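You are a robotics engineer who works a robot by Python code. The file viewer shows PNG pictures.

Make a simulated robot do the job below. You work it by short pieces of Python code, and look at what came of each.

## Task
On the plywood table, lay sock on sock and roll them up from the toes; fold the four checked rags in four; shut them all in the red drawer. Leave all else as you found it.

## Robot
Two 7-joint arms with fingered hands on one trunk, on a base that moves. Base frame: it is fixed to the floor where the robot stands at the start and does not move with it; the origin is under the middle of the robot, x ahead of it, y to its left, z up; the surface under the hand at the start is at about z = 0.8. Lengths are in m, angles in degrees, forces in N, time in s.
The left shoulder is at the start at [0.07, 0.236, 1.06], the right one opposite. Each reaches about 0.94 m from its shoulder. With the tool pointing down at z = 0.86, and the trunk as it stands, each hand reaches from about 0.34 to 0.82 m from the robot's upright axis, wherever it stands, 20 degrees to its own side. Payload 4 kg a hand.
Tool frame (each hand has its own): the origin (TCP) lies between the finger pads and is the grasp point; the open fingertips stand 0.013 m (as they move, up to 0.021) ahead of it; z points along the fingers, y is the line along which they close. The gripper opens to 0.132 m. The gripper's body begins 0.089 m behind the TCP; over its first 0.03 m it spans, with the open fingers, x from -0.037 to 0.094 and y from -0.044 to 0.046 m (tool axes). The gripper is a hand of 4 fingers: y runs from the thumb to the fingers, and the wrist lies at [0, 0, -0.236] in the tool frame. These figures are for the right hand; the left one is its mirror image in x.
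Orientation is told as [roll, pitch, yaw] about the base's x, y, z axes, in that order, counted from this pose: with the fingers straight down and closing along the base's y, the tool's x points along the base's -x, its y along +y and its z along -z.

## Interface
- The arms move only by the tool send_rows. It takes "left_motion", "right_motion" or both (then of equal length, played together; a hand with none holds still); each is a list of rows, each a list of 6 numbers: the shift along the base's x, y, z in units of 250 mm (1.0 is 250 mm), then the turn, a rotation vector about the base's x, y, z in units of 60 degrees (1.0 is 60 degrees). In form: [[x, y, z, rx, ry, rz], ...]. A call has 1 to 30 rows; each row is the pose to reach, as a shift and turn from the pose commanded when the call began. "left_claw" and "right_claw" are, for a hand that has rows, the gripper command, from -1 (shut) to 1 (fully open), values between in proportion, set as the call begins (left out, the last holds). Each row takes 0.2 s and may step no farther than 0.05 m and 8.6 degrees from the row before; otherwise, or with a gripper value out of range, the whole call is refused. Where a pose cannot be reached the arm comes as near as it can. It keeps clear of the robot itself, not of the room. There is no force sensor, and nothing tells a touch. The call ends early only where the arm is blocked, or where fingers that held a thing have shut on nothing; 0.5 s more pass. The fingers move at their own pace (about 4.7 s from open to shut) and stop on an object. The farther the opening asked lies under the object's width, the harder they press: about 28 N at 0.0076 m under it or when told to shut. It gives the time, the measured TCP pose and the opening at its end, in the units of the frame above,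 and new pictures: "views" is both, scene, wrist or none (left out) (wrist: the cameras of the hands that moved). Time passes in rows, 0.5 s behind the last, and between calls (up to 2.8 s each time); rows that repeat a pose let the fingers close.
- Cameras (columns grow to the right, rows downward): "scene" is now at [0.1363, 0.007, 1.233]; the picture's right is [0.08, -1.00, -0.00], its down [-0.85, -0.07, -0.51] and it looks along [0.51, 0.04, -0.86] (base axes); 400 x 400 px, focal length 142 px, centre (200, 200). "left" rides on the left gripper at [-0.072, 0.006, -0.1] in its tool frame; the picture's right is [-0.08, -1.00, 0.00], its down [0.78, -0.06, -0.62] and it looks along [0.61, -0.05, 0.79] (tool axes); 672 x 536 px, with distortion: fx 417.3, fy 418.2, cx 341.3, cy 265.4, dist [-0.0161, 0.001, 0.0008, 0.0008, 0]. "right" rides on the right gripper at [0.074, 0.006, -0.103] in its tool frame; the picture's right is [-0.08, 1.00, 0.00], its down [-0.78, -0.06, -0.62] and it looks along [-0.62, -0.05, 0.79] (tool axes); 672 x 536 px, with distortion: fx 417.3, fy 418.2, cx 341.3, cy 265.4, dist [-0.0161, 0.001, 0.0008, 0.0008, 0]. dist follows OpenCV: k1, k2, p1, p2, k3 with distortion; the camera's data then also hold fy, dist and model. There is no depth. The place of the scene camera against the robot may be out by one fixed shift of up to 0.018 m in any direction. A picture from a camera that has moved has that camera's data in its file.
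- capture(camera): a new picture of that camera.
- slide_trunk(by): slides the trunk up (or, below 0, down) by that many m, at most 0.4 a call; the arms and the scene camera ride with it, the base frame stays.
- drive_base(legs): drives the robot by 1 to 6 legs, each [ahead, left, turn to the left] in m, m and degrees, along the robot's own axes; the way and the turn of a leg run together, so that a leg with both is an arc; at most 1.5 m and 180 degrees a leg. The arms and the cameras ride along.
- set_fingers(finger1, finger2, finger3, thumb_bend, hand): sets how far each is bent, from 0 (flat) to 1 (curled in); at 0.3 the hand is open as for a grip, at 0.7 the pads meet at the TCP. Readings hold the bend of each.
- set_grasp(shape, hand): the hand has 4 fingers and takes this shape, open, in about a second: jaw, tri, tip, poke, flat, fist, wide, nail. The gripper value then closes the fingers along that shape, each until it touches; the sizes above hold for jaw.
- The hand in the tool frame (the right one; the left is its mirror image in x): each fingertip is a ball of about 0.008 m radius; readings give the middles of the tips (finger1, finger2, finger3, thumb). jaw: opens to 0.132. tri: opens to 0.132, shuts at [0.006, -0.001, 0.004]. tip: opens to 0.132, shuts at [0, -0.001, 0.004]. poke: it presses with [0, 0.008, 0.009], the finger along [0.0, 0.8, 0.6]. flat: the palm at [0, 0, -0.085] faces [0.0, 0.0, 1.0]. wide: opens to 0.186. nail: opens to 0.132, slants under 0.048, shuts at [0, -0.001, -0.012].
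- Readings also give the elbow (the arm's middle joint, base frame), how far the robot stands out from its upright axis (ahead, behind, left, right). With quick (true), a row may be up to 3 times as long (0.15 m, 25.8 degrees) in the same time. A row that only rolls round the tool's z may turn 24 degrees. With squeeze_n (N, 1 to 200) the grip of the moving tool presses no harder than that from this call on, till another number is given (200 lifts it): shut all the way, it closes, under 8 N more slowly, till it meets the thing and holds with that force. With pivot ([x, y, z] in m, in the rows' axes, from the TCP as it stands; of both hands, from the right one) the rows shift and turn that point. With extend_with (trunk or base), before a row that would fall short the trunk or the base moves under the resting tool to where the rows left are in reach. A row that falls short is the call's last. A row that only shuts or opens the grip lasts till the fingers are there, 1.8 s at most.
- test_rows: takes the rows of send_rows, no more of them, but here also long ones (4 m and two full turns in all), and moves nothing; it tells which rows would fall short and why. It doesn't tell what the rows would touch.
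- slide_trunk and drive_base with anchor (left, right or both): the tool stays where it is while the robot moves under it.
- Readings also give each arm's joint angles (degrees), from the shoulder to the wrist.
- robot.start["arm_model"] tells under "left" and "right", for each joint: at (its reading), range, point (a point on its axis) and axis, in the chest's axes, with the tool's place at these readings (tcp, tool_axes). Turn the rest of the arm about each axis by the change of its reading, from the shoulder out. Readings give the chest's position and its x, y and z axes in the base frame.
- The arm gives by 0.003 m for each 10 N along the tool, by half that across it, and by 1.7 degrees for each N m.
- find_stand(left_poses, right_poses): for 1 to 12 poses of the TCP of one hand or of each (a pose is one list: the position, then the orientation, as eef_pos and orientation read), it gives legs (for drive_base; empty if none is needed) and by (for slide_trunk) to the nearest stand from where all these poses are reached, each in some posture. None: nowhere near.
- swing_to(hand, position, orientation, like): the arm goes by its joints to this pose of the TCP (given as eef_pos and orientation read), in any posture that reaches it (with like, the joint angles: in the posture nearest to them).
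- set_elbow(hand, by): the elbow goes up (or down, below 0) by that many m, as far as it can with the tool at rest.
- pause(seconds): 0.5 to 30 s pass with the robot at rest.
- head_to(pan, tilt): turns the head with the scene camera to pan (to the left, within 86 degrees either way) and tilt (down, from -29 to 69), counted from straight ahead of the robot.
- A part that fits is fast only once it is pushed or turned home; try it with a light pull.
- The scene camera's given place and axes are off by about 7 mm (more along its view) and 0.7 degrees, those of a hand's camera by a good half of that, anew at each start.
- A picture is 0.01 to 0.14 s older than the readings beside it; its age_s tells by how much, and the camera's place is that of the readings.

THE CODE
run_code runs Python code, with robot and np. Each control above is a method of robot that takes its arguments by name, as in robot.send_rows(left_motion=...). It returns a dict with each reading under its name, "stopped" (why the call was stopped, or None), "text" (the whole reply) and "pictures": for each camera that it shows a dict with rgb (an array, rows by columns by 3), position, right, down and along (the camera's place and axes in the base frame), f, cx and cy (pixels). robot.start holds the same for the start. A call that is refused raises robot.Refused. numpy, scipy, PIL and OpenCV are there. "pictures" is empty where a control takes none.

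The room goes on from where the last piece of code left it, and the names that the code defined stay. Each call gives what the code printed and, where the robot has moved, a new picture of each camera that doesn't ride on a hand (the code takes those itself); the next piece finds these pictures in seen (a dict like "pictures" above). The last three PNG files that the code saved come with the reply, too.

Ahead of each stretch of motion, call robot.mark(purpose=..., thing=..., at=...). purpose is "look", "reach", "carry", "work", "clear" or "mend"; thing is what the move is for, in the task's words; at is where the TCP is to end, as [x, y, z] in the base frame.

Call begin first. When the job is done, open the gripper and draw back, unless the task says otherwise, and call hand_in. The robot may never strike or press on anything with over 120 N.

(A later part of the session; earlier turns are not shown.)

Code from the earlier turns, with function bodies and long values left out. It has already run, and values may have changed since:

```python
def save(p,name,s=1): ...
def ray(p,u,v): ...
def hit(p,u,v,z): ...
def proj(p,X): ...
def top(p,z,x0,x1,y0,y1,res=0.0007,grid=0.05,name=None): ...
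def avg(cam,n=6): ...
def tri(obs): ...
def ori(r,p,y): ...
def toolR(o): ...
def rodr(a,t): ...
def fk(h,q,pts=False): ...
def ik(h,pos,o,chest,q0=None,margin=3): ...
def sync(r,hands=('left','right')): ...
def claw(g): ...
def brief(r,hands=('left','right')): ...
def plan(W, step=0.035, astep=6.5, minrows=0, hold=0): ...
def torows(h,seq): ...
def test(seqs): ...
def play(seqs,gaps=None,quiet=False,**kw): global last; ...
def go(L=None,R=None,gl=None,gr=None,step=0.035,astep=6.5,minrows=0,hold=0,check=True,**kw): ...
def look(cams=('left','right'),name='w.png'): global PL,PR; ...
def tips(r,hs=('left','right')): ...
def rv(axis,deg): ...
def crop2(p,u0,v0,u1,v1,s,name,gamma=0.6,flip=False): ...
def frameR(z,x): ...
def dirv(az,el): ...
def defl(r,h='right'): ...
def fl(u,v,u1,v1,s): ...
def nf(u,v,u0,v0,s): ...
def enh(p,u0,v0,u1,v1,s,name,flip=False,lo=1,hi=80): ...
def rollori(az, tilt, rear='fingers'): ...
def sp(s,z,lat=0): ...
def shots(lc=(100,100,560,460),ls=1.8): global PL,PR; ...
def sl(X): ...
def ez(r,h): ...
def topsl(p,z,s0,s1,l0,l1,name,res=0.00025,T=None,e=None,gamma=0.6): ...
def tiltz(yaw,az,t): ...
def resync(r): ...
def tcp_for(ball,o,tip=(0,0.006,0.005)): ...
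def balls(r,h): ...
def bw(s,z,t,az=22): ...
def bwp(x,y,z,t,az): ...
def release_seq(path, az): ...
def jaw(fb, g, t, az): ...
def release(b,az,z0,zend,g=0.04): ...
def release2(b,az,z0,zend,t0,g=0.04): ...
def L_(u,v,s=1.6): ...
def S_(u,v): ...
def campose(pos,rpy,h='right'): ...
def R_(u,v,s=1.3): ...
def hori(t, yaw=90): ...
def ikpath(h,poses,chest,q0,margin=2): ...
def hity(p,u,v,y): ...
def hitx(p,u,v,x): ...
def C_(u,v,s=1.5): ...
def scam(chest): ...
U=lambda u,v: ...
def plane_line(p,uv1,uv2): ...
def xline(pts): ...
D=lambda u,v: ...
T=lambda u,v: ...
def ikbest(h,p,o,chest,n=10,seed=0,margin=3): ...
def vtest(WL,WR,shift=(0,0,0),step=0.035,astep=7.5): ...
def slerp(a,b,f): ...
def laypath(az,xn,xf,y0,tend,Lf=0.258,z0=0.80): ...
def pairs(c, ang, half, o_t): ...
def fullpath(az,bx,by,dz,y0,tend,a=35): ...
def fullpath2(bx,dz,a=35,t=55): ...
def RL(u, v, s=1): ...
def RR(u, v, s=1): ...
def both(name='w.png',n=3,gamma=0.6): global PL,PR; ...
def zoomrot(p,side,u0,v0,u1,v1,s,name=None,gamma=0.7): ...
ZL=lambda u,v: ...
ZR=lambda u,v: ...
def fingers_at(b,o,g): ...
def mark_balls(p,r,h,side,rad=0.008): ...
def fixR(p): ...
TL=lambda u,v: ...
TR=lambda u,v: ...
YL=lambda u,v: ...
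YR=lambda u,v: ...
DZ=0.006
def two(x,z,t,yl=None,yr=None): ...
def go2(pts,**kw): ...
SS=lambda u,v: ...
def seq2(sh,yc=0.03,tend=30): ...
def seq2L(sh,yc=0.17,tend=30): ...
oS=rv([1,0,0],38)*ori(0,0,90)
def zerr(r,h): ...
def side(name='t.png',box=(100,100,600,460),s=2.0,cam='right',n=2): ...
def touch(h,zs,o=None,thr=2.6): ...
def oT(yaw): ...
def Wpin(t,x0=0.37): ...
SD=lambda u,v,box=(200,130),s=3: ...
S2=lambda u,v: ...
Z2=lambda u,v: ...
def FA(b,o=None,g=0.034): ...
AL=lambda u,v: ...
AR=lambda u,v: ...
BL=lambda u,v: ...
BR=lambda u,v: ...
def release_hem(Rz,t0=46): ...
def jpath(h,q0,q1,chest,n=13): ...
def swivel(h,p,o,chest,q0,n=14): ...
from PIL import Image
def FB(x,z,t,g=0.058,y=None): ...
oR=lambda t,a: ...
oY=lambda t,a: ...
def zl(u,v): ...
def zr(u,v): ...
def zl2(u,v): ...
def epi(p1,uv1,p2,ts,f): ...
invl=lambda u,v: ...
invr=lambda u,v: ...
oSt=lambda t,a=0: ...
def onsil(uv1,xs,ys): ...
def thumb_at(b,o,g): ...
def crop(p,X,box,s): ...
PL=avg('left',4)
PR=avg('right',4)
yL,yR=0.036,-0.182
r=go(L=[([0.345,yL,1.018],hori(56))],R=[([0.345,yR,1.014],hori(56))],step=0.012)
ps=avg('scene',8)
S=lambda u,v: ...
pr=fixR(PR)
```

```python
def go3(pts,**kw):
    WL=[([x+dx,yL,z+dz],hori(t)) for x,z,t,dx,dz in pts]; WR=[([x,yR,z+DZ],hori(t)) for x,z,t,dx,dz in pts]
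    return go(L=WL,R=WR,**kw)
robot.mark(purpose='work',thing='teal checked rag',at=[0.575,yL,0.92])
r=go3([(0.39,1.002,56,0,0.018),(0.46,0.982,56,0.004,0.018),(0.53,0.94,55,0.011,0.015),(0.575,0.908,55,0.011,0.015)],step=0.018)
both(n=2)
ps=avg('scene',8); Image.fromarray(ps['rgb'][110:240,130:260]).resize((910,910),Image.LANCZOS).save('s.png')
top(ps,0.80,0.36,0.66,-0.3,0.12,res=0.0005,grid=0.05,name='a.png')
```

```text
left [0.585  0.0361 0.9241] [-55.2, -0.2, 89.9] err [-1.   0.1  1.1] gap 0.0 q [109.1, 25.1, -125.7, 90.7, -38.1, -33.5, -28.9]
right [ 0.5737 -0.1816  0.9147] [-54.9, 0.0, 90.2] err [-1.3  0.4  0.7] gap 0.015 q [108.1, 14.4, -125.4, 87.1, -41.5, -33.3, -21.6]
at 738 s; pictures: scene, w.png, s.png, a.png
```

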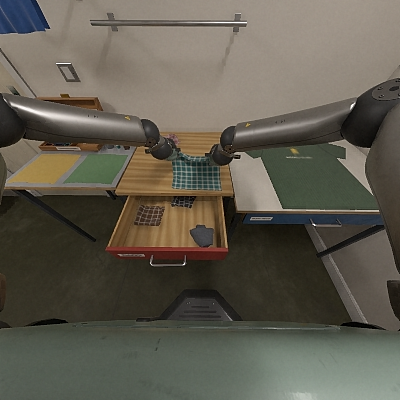

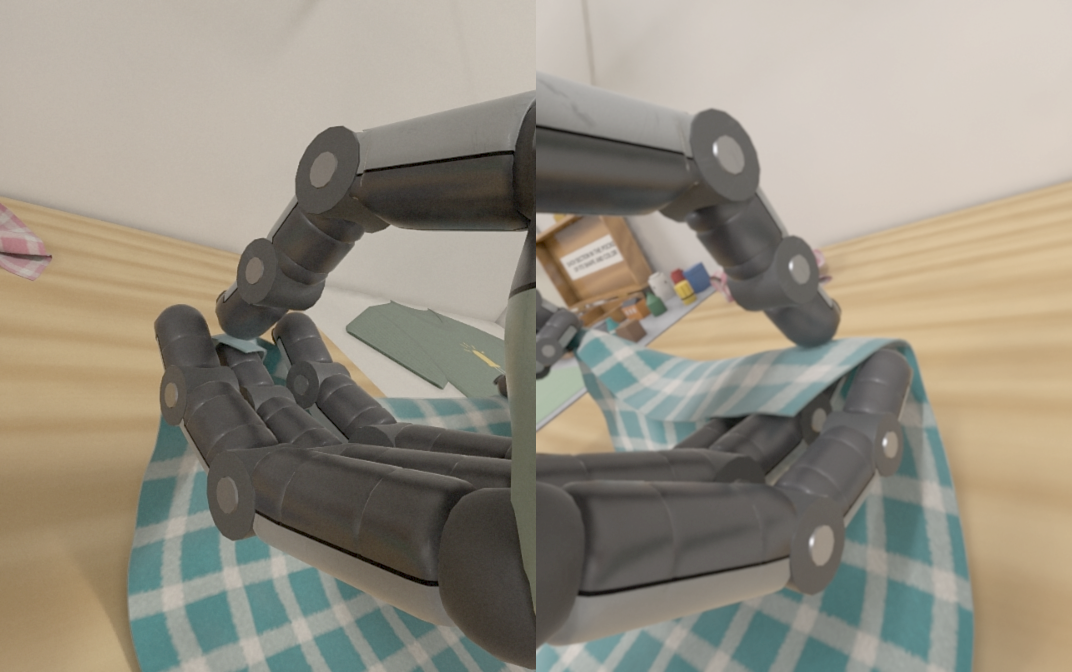

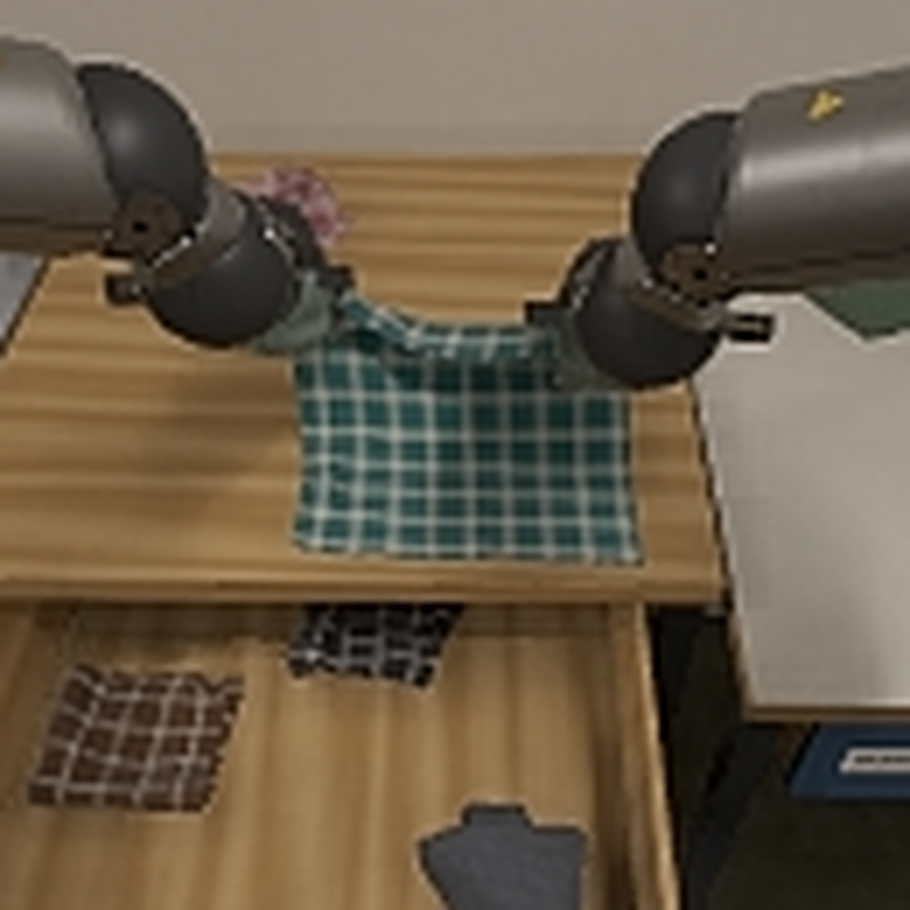

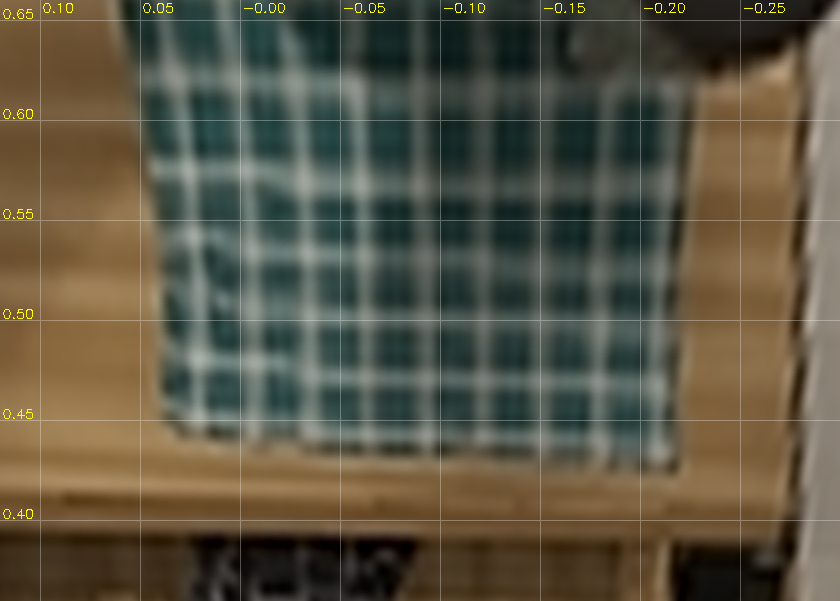

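```python
robot.mark(purpose='work',thing='teal checked rag',at=[0.465,yL,0.825])
r=go3([(0.562,0.897,54,0.004,0.016),(0.525,0.878,52,-0.006,0.012),(0.495,0.855,50,-0.013,0.006)],step=0.014)
both(n=2)
a=top(PL,0.795,0.38,0.62,-0.12,0.1,res=0.0004,grid=0.02); b=top(fixR(PR),0.803,0.38,0.62,-0.28,-0.06,res=0.0004,grid=0.02)
Image.fromarray(np.hstack([a,b])).save('c.png')
ps=avg('scene',8); top(ps,0.80,0.36,0.66,-0.3,0.12,res=0.0005,grid=0.05,name='a.png')
```

```text
left [0.4807 0.0352 0.8622] [-50.3, 0.0, 89.9] err [-1.3 -0.8  1.2] gap 0.0 q [105.0, 30.4, -123.5, 107.8, -46.4, -43.9, -20.0]
right [ 0.4938 -0.1814  0.8615] [-50.0, 0.0, 89.8] err [-1.2  0.6  0.5] gap 0.0149 q [106.1, 16.3, -125.1, 99.4, -48.2, -39.0, -12.1]
at 742 s; pictures: scene, w.png, c.png, a.png
```

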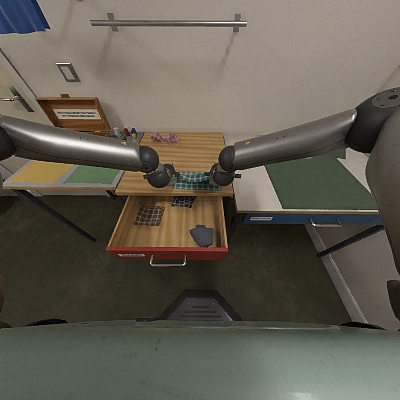

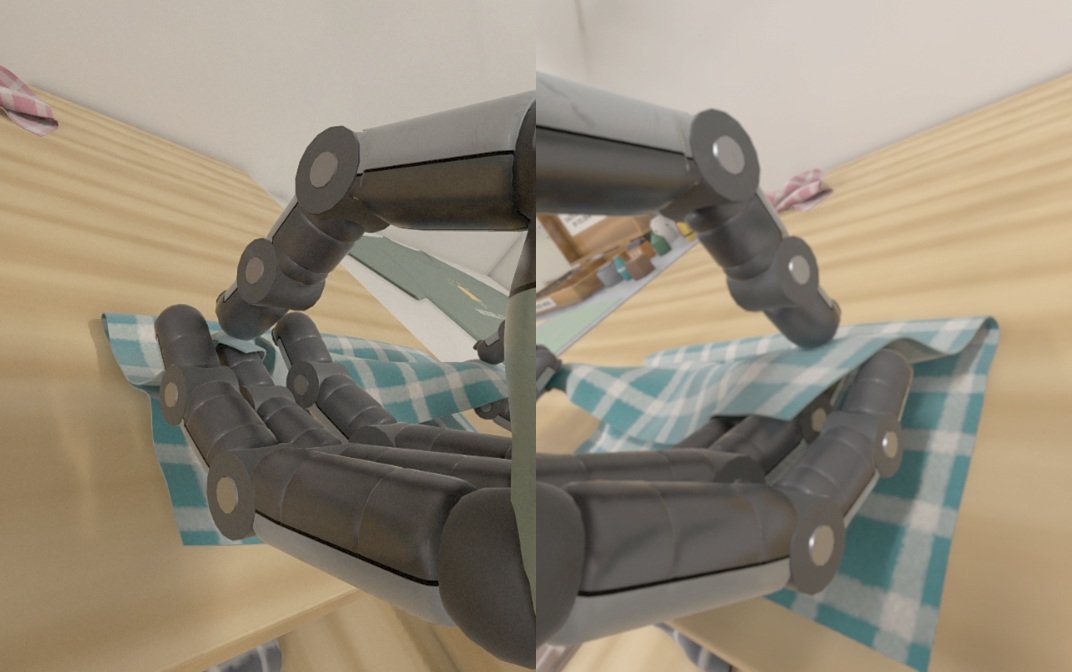

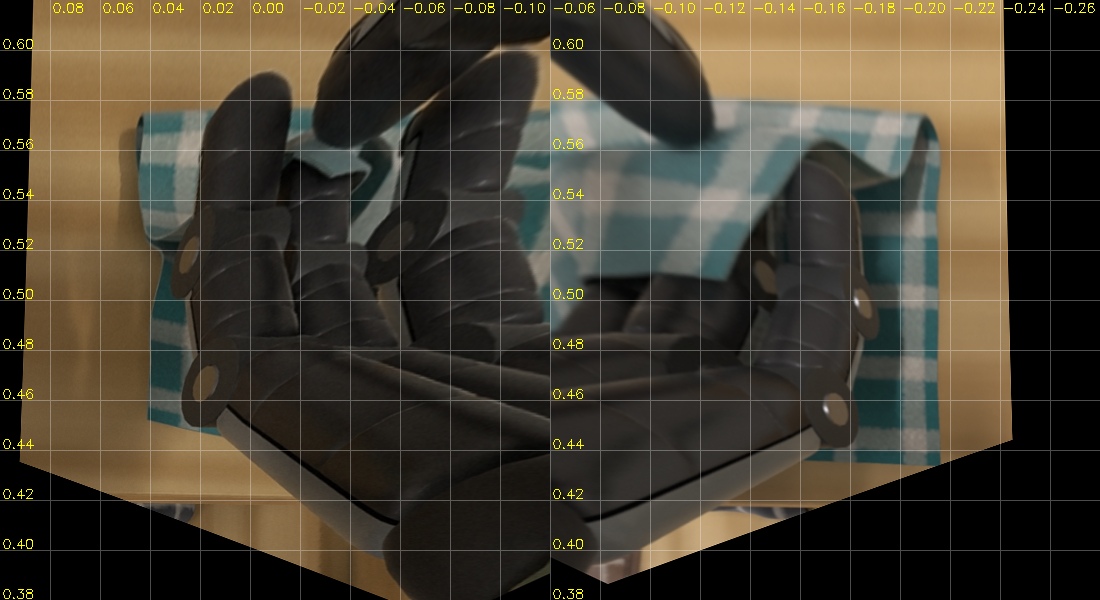

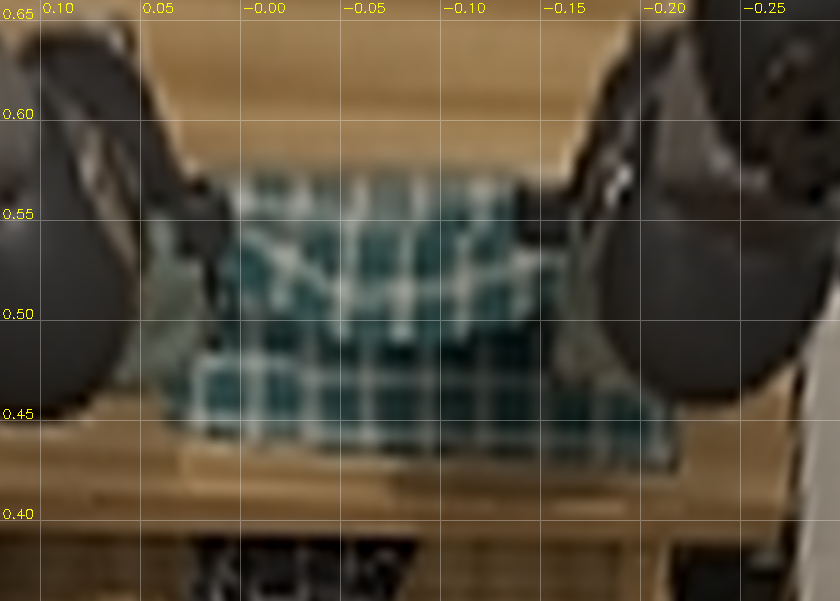

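```python
Rz=rv([0,0,1],-3)
r=go(L=[([0.467,0.033,0.842],Rz*hori(48)),([0.458,0.031,0.823],Rz*hori(46))],R=[([0.478,-0.186,0.845],Rz*hori(48)),([0.466,-0.189,0.829],Rz*hori(46))],step=0.011)
both(n=2)
a=top(PL,0.795,0.38,0.62,-0.12,0.1,res=0.0004,grid=0.02); b=top(fixR(PR),0.803,0.38,0.62,-0.28,-0.06,res=0.0004,grid=0.02)
Image.fromarray(np.hstack([a,b])).save('c.png')
ps=avg('scene',8); top(ps,0.80,0.36,0.66,-0.3,0.12,res=0.0005,grid=0.05,name='a.png')
```

```text
left [0.458  0.0309 0.8245] [-46.1, 0.2, 87.0] err [ 0.  -0.1  1.5] gap 0.0 q [102.3, 31.4, -124.9, 108.7, -42.5, -42.3, -24.2]
right [ 0.4648 -0.1888  0.8296] [-46.0, 0.2, 86.9] err [-1.2  0.2  0.6] gap 0.0149 q [103.2, 16.0, -124.1, 100.9, -53.6, -39.1, -6.1]
at 747 s; pictures: scene, w.png, c.png, a.png
```

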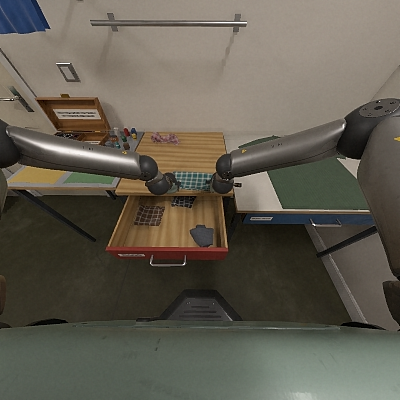

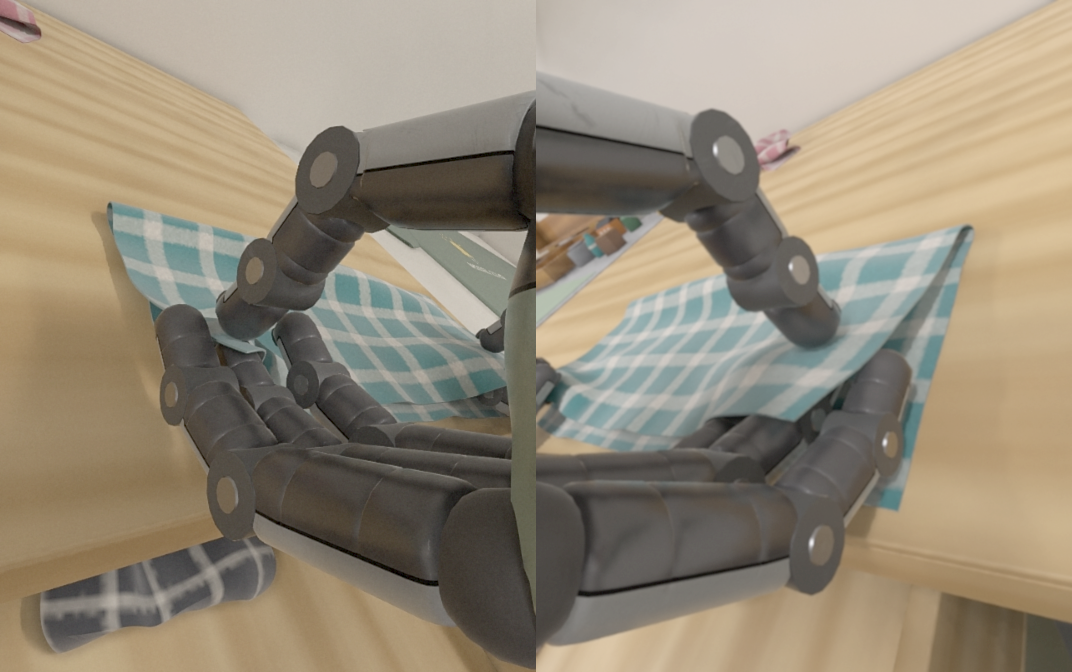

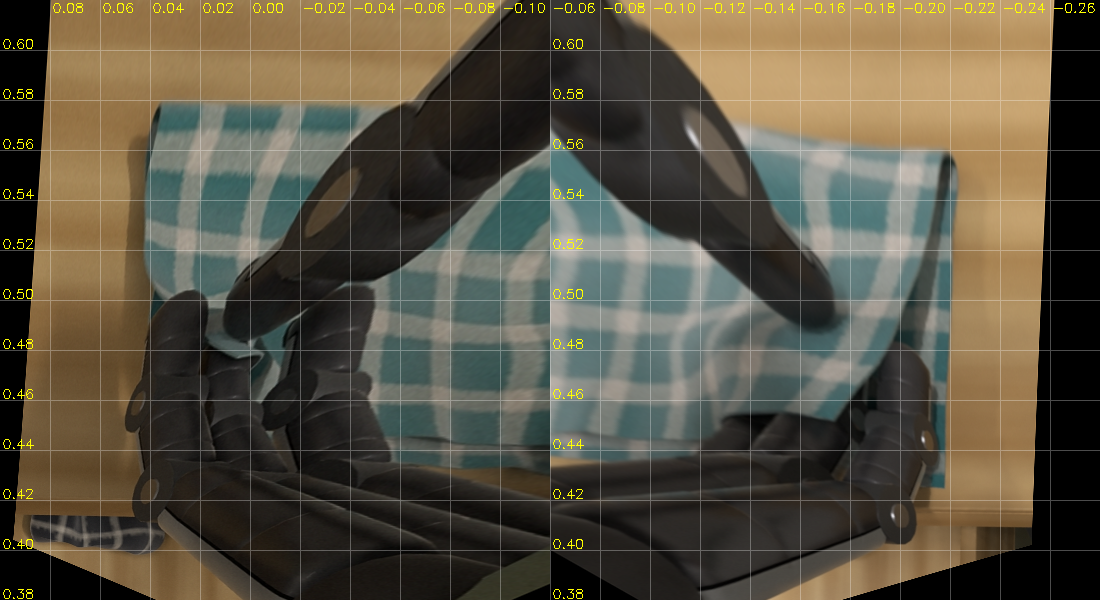

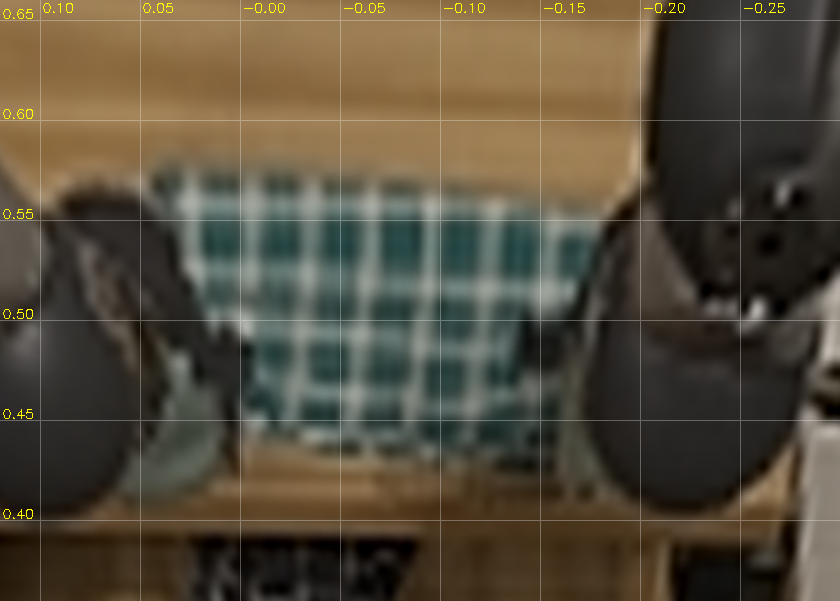

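```python
robot.mark(purpose='clear',thing='teal checked rag',at=[0.41,0.033,0.84])
r=release_hem(Rz)
print(r['left_elbow'],r['right_elbow'])
both(n=2)
a=top(PL,0.795,0.38,0.62,-0.12,0.1,res=0.0004,grid=0.02); b=top(fixR(PR),0.803,0.38,0.62,-0.28,-0.06,res=0.0004,grid=0.02)
Image.fromarray(np.hstack([a,b])).save('c.png')
ps=avg('scene',8); top(ps,0.80,0.36,0.66,-0.3,0.12,res=0.0005,grid=0.05,name='a.png')
```

```text
every row is in reach
left [0.4126 0.0336 0.8375] [-34.4, 0.1, 87.0] err [-0.9  0.3  1.8] gap 0.0237 q [106.8, 32.1, -121.4, 112.4, -54.9, -28.4, -16.4]
right [ 0.4204 -0.1863  0.8429] [-34.3, 0.0, 86.8] err [-1.1  0.4  1.2] gap 0.0235 q [106.8, 17.7, -119.8, 104.6, -60.7, -24.9, -3.0]
[0.1751, 0.2909, 1.2309] [0.192, -0.4221, 1.2398]
at 751 s; pictures: scene, w.png, c.png, a.png
```

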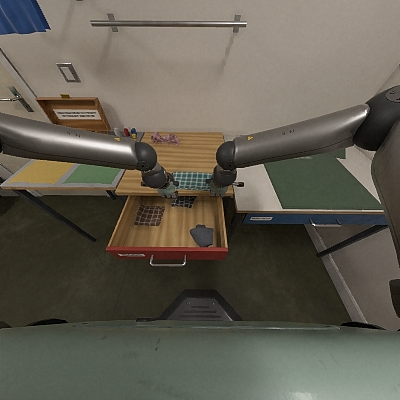

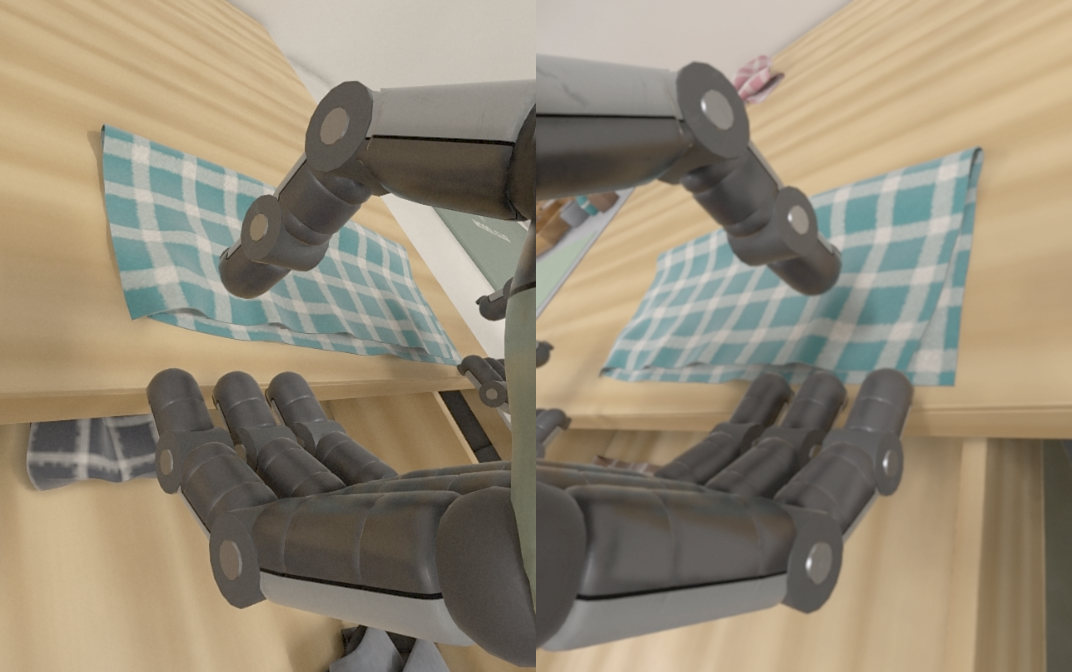

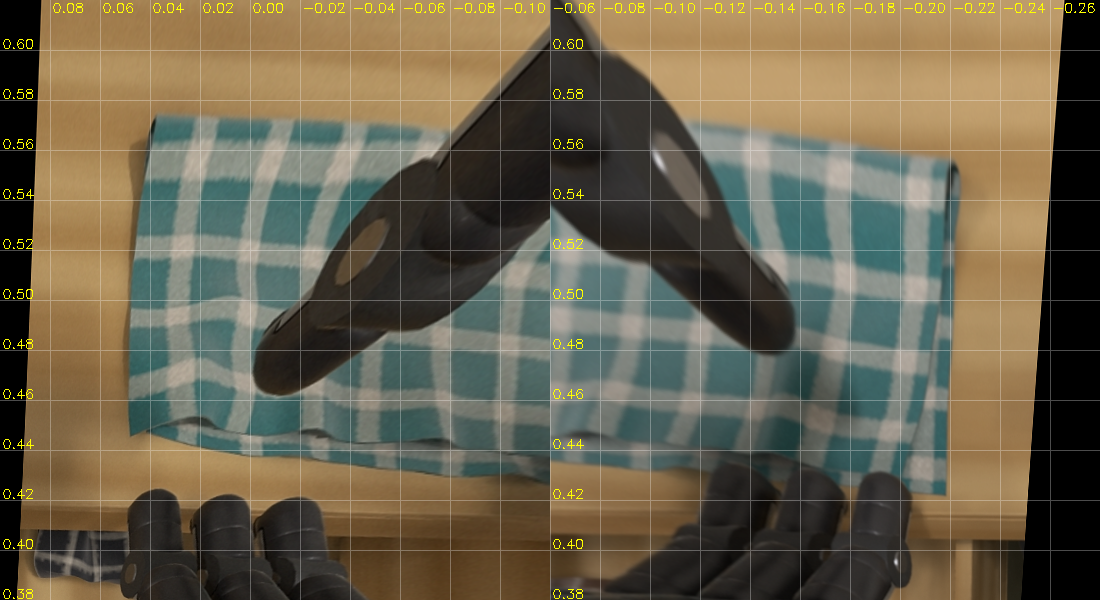

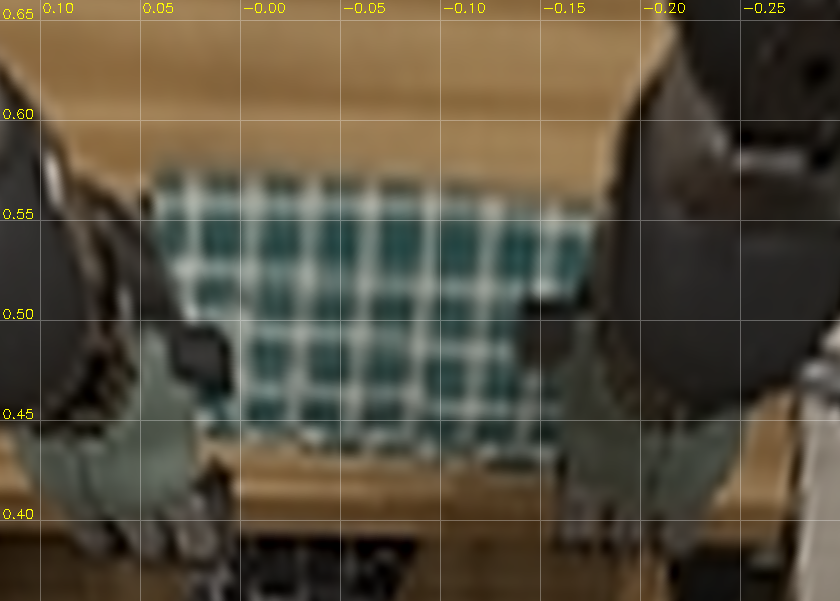

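```python
robot.mark(purpose='reach',thing='teal checked rag',at=[0.498,-0.087,0.808])
r=go(L=[([0.385,-0.02,0.865],oY(18,-40)),([0.355,-0.087,0.858],oT(-5))],R=[([0.37,-0.235,0.875],slerp(hori(34),oS,0.5)),([0.31,-0.275,0.875],oS)],gl=0.11,gr=0.12,astep=7.5)
r=robot.drive_base(legs=[[0.143,0,0]]); sync(r); last=r; brief(r); print(r['robot x, y, heading'],r['chest position'])
pl=avg('left',3); pr=fixR(avg('right',3))
top(pl,0.797,0.40,0.62,-0.28,0.1,res=0.0004,grid=0.05,name='a.png')
top(pr,0.803,0.40,0.62,-0.28,0.1,res=0.0004,grid=0.05,name='b.png')
side()
```

```text
left [ 0.3544 -0.0872  0.859 ] [0.4, 0.0, -5.1] err [-0.6 -0.2  1. ] gap 0.1101 q [115.6, 4.6, -126.2, 88.1, -57.1, 26.3, -101.2]
right [ 0.3086 -0.2753  0.8761] [-0.2, -38.1, 89.7] err [-1.4 -0.3  1.1] gap 0.12 q [106.2, 58.3, -116.7, 108.0, -44.0, 27.8, -33.5]
left [ 0.4933 -0.0896  0.859 ] [0.4, 0.0, -5.1] err [0. 0. 0.] gap 0.1101 q [115.6, 4.6, -126.2, 88.1, -57.1, 26.3, -101.1]
right [ 0.4478 -0.277   0.8755] [-0.2, -38.1, 89.8] err [0. 0. 0.] gap 0.12 q [106.1, 58.2, -116.7, 108.0, -43.9, 27.7, -33.5]
[-0.0621, -0.1014, -1.2] [-0.0582, -0.1038, 1.1565]
at 757 s; pictures: scene, a.png, b.png, t.png
```

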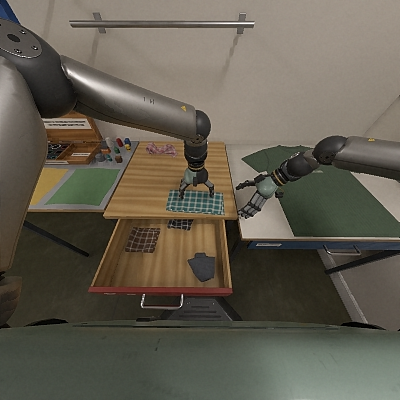

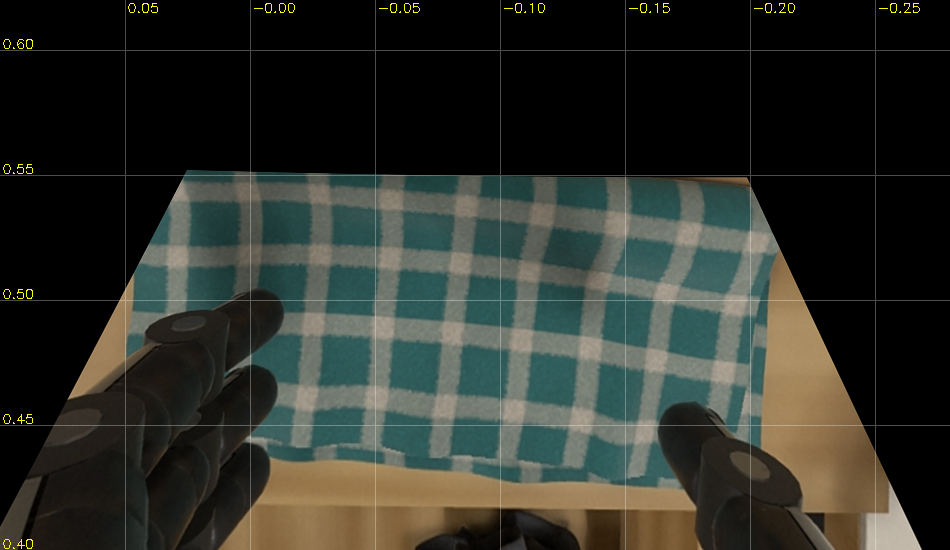

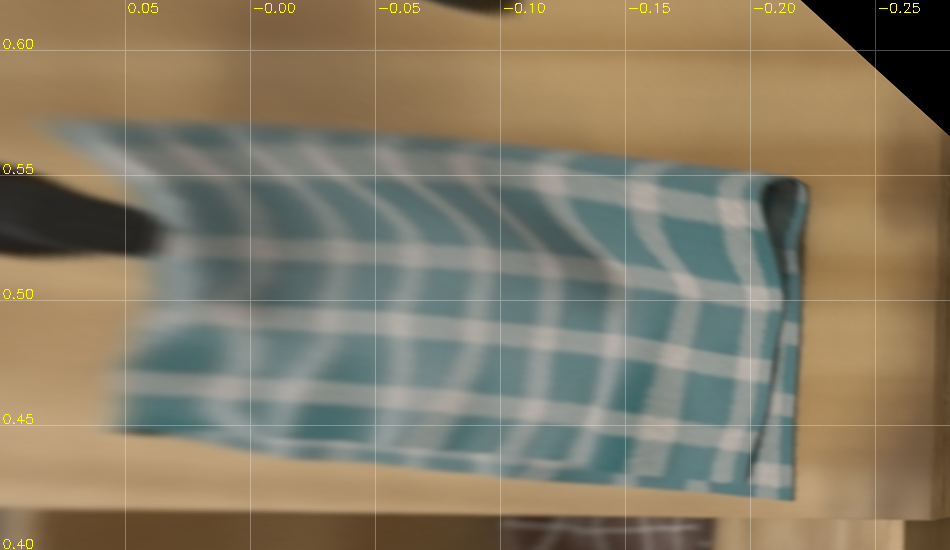

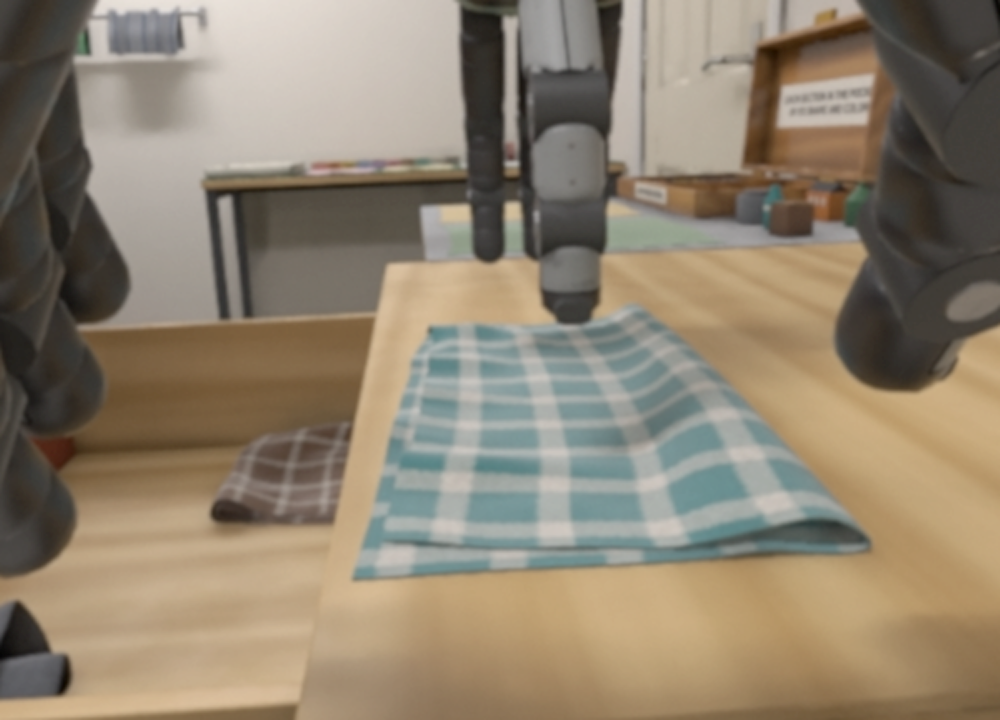

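```python
r=go(L=[([0.494,-0.086,0.8125],oT(-5))],step=0.018)
r=touch('left',[0.8105,0.809,0.8078],thr=1.3)
```

```text
left [ 0.4943 -0.0857  0.8121] [0.4, 0.1, -5.1] err [ 0.3  0.3 -0.4] gap 0.1101 q [110.7, 4.1, -128.2, 86.6, -54.7, 22.4, -101.5]
z 0.8105 meas 0.8108 err 0.3 [0.4, 0.0, -5.1] 0.1101
z 0.809 meas 0.8103 err 1.3 [0.6, 0.0, -5.1] 0.1094
z 0.8078 meas 0.8102 err 2.4 [0.5, -0.1, -5.1] 0.1098
at 760 s; pictures: scene
```

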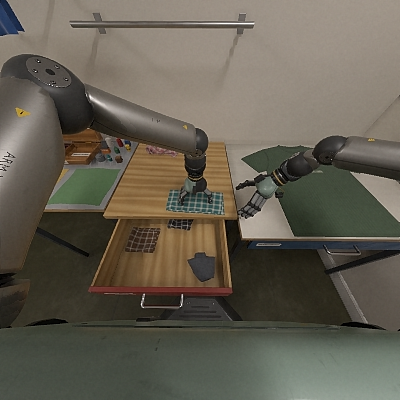

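```python
zT=0.8088
robot.mark(purpose='work',thing='teal checked rag',at=[0.523,0.031,zT])
W=[([0.510,-0.075,zT],oT(5)),([0.527,-0.053,zT],oT(23)),([0.541,-0.015,zT],oT(52)),([0.534,0.018,zT],oT(79)),([0.523,0.031,zT],oT(93))]
r=go(L=W,step=0.014,astep=6)
pl=avg('left',3); pr=fixR(avg('right',3))
a=top(pl,0.797,0.36,0.68,-0.08,0.14,res=0.0005,grid=0.05); b=top(pr,0.803,0.36,0.68,-0.08,0.14,res=0.0005,grid=0.05)
Image.fromarray(np.hstack([a,b])).save('c.png')
side()
```

```text
left [0.5226 0.0315 0.8098] [0.7, -0.3, 92.9] err [-0.4  0.5  1. ] gap 0.1094 q [102.3, 22.4, -116.4, 84.9, -69.8, 13.5, -23.9]
at 764 s; pictures: scene, c.png, t.png
```

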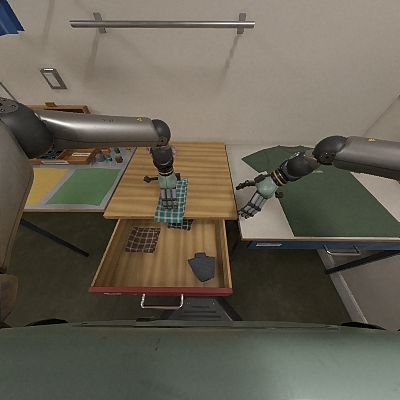

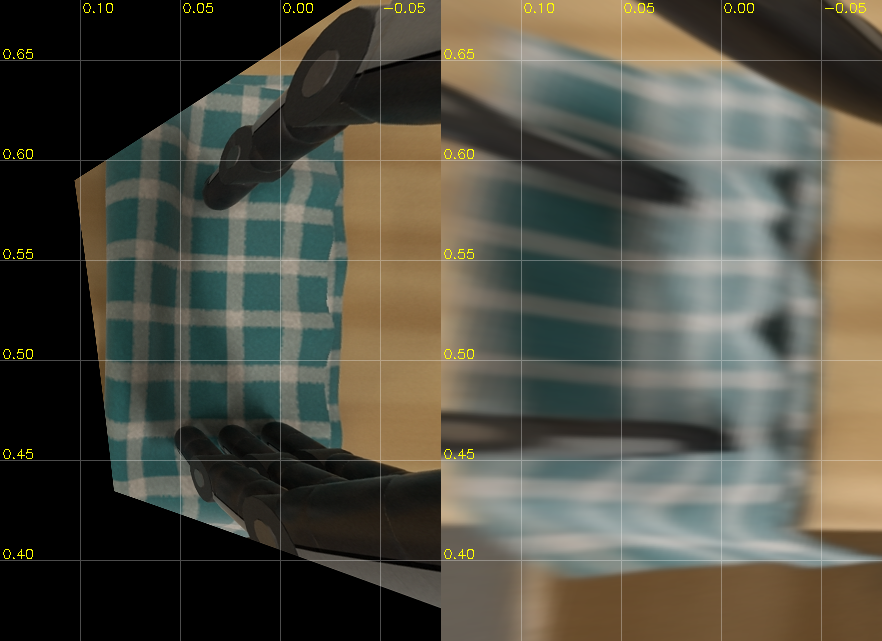

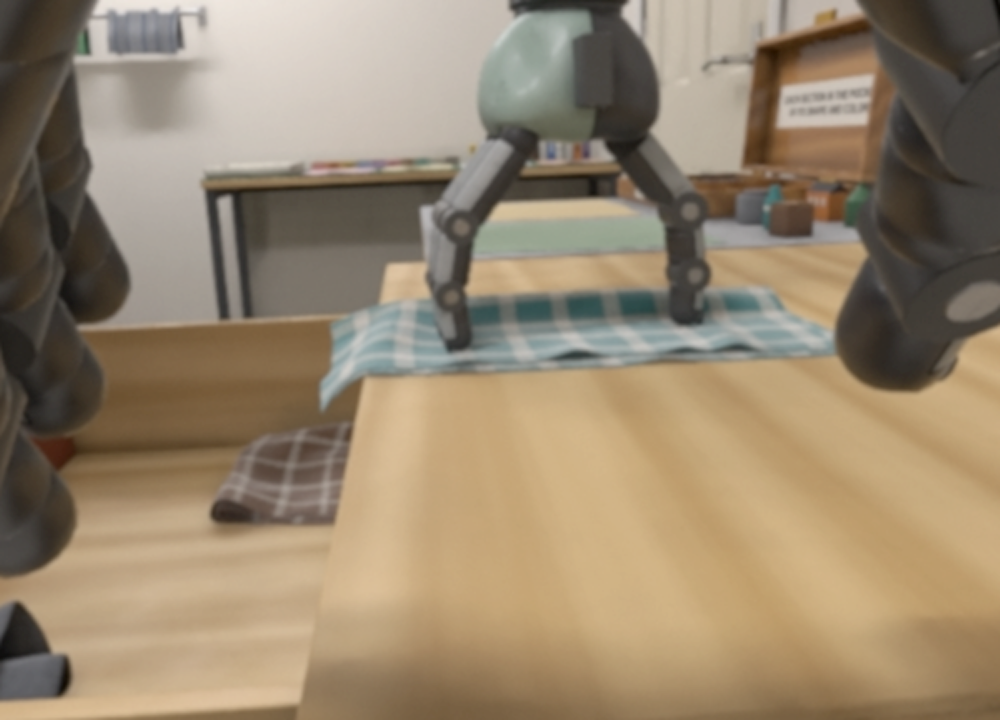

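```python
yc=0.027
robot.mark(purpose='reach',thing='teal checked rag',at=[0.41,yc,0.80])
W=[([0.519,0.030,0.827],hori(0))]+Wpin(50)[1:3]+[fingers_at([0.381,yc,0.769],hori(50),0.04),fingers_at([0.400,yc,0.772],hori(50),0.04)]
r=go(L=W,gl=0.04,step=[0.012,0.035,0.03,0.02,0.012],astep=7.5)
print(balls(r,'left'))
side(); both()
```

```text
left hand would fall short: row 10 (row 10: joint 3, 5 at its end (1 is at the shoulder); short by 0.004 m and 1.0 degrees; another posture of the arm reaches the last pose; with extend_with the robot looks for a place from which the rows are in reach)
Traceback (most recent call last):
  File "code310", line 4, in <module>
    r=go(L=W,gl=0.04,step=[0.012,0.035,0.03,0.02,0.012],astep=7.5)
  File "code7", line 60, in go
    if 'would fall short' in t: print(t); raise RuntimeError('unreachable')
                                          ^^^^^^^^^^^^^^^^^^^^^^^^^^^^^^^^^
RuntimeError: unreachable
at 764 s; pictures: scene
```

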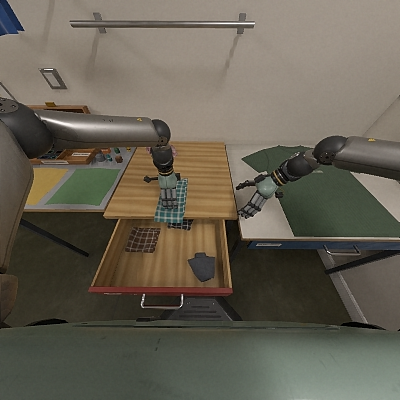

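```python
def Wp(t,x0=0.37,x1=0.382,k=0.82):
    return [([0.519,0.030,0.827],hori(0)),([0.435,yc,0.852],hori(t*0.42)),fingers_at([x0,yc,0.80],hori(t*k),0.05),fingers_at([x1,yc,0.770],hori(t*0.96),0.04),fingers_at([0.400,yc,0.773],hori(t),0.04)]
for t in (50,48,46):
    print(t,vtest(Wp(t)+[fingers_at([0.402,yc,0.797],hori(t),0.0)],None,step=[0.012,0.035,0.03,0.02,0.012,0.012]))
```

```text
50 (12, 'every row is in reach')
48 (12, 'every row is in reach')
46 (11, 'every row is in reach')
at 764 s; pictures: scene
```

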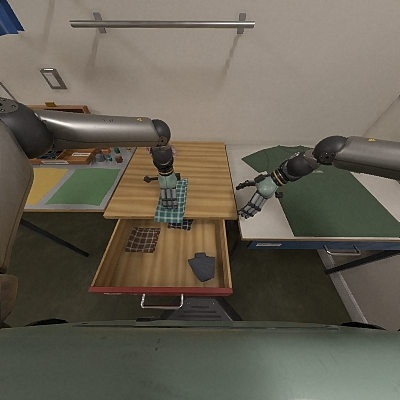

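```python
r=go(L=Wp(48),gl=0.04,step=[0.012,0.035,0.03,0.02,0.012],astep=7.5)
print(balls(r,'left'))
side(); both()
```

```text
left [0.4157 0.027  0.7971] [-48.0, 0.0, 90.1] err [ 0.7  0.  -0.1] gap 0.0403 q [107.1, -1.9, -143.6, 134.6, -77.7, -57.0, 56.6]
[[0.4009 0.0502 0.7725]
 [0.4004 0.0268 0.7728]
 [0.4003 0.004  0.7724]
 [0.4389 0.027  0.8164]]
at 766 s; pictures: scene, t.png, w.png
```

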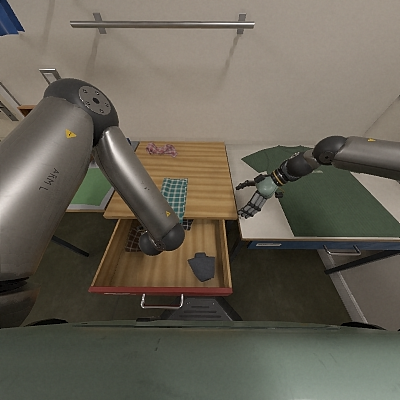

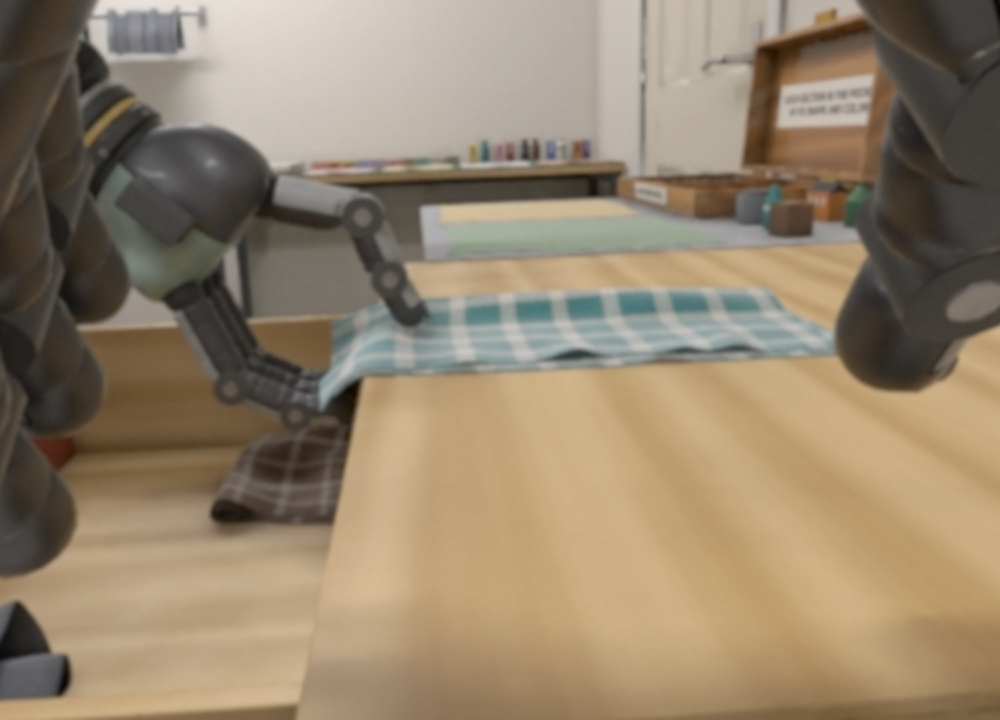

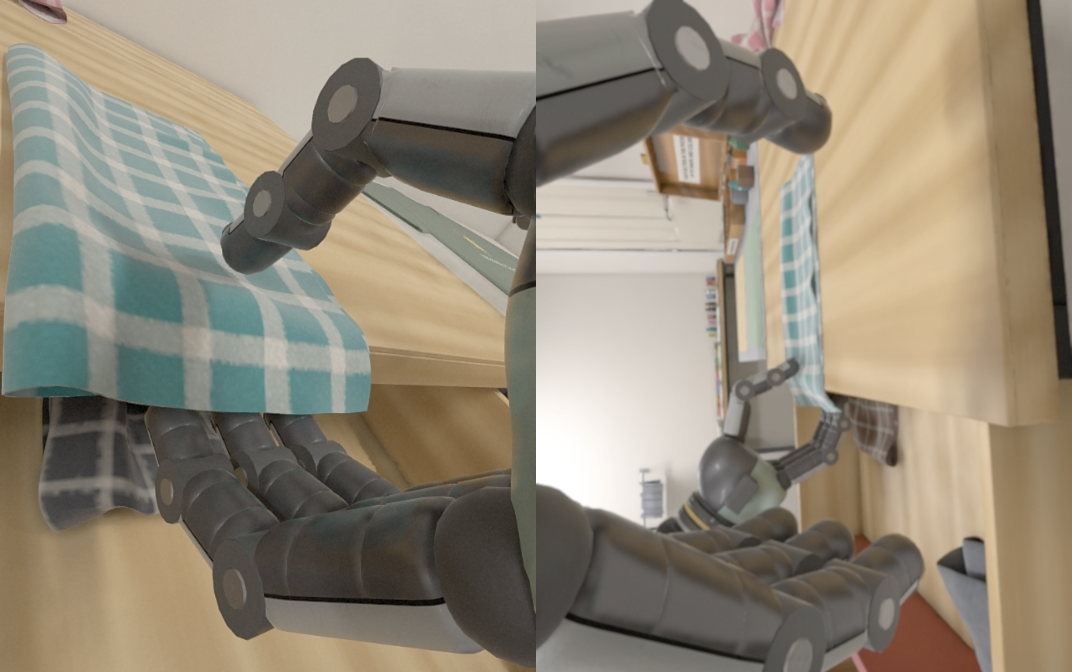

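```python
gs=[0.038,0.033,0.027,0.022,0.016,0.011,0.005,0.001,0.0,0.0]
zs=[0.777,0.781,0.785,0.789,0.792,0.795,0.797,0.798,0.798,0.798]
seq={'left':[fingers_at([0.4015,yc,z],hori(48),g) for z,g in zip(zs,gs)]}
r=play(seq,{'left':0.0},squeeze_n=8)
print(balls(r,'left'),r['left_bend'])
side(); both()
```

```text
left [0.4034 0.0275 0.808 ] [-48.0, 0.0, 90.1] err [0.3 0.5 0.7] gap 0.0 q [110.0, -7.7, -145.3, 137.8, -78.8, -54.8, 65.2]
[[0.4063 0.0515 0.8028]
 [0.4034 0.0274 0.7972]
 [0.4061 0.0049 0.8056]
 [0.4127 0.0272 0.8109]] [0.72, 0.69, 0.73, 0.7]
at 769 s; pictures: scene, t.png, w.png
```

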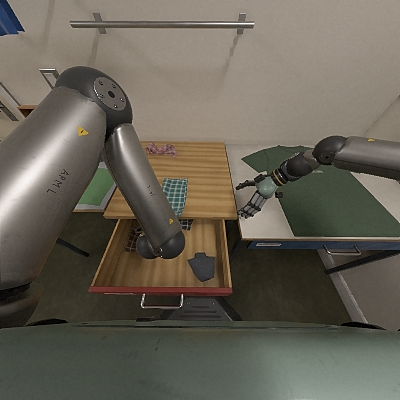

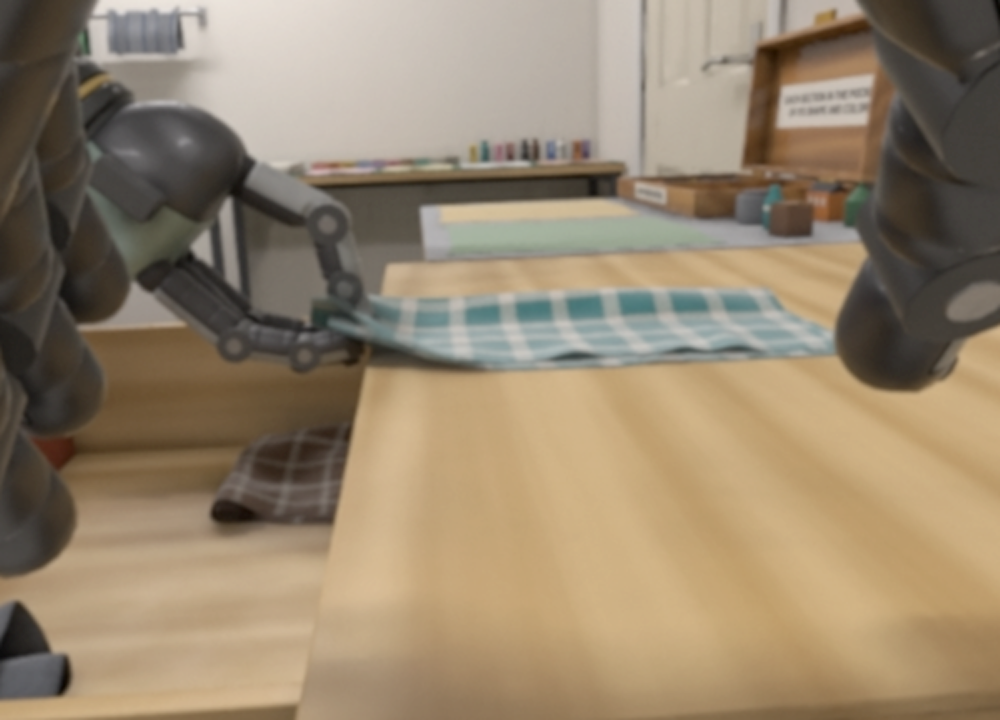

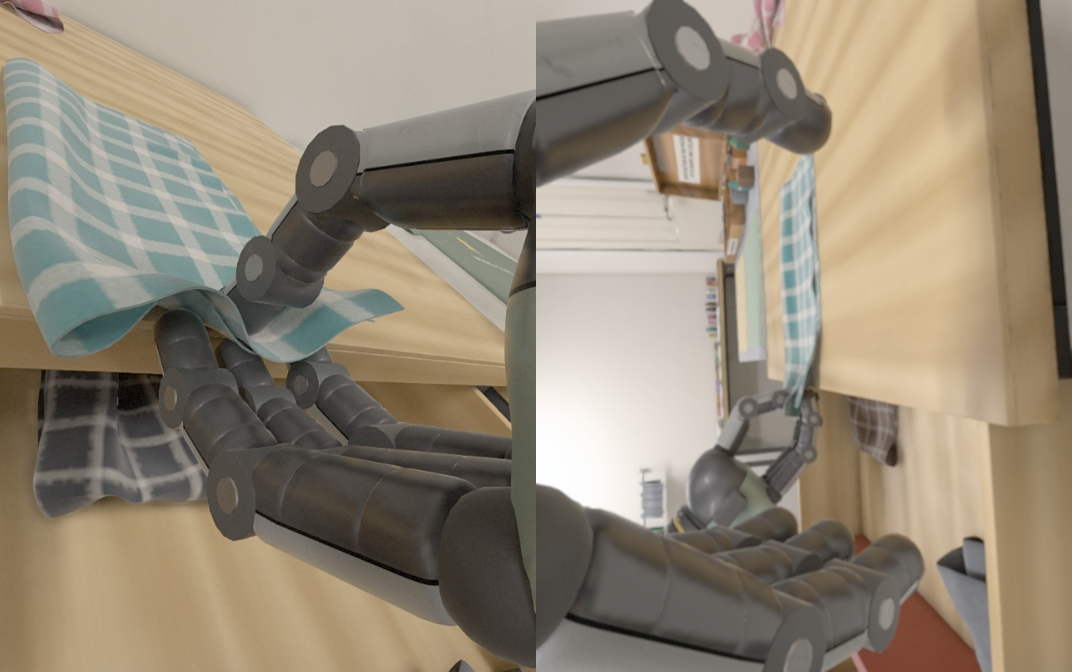

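```python
robot.mark(purpose='work',thing='teal checked rag',at=[0.545,yc,0.836])
r=robot.set_fingers(finger1=0.675,finger2=0.74,finger3=0.675,thumb_bend=0.74,hand='left'); print(r['left_bend'])
r=go(L=[([0.398,yc,0.852],hori(34)),([0.391,yc,0.895],hori(15)),([0.393,yc,0.922],hori(0)),([0.42,yc,0.913],hori(-7)),([0.462,yc,0.902],hori(-15)),([0.50,yc,0.884],hori(-20))],step=0.016,astep=6)
pr=fixR(side())
top(pr,0.803,0.36,0.68,-0.13,0.2,res=0.0004,grid=0.05,name='b.png')
both()
```

```text
[0.69, 0.67, 0.72, 0.72]
left [0.5005 0.0267 0.8835] [19.8, -0.2, 90.1] err [ 0.5 -0.3 -0.5] gap 0.0144 q [114.1, 7.8, -136.4, 70.6, -69.6, 53.1, -34.7]
at 774 s; pictures: scene, t.png, b.png, w.png
```

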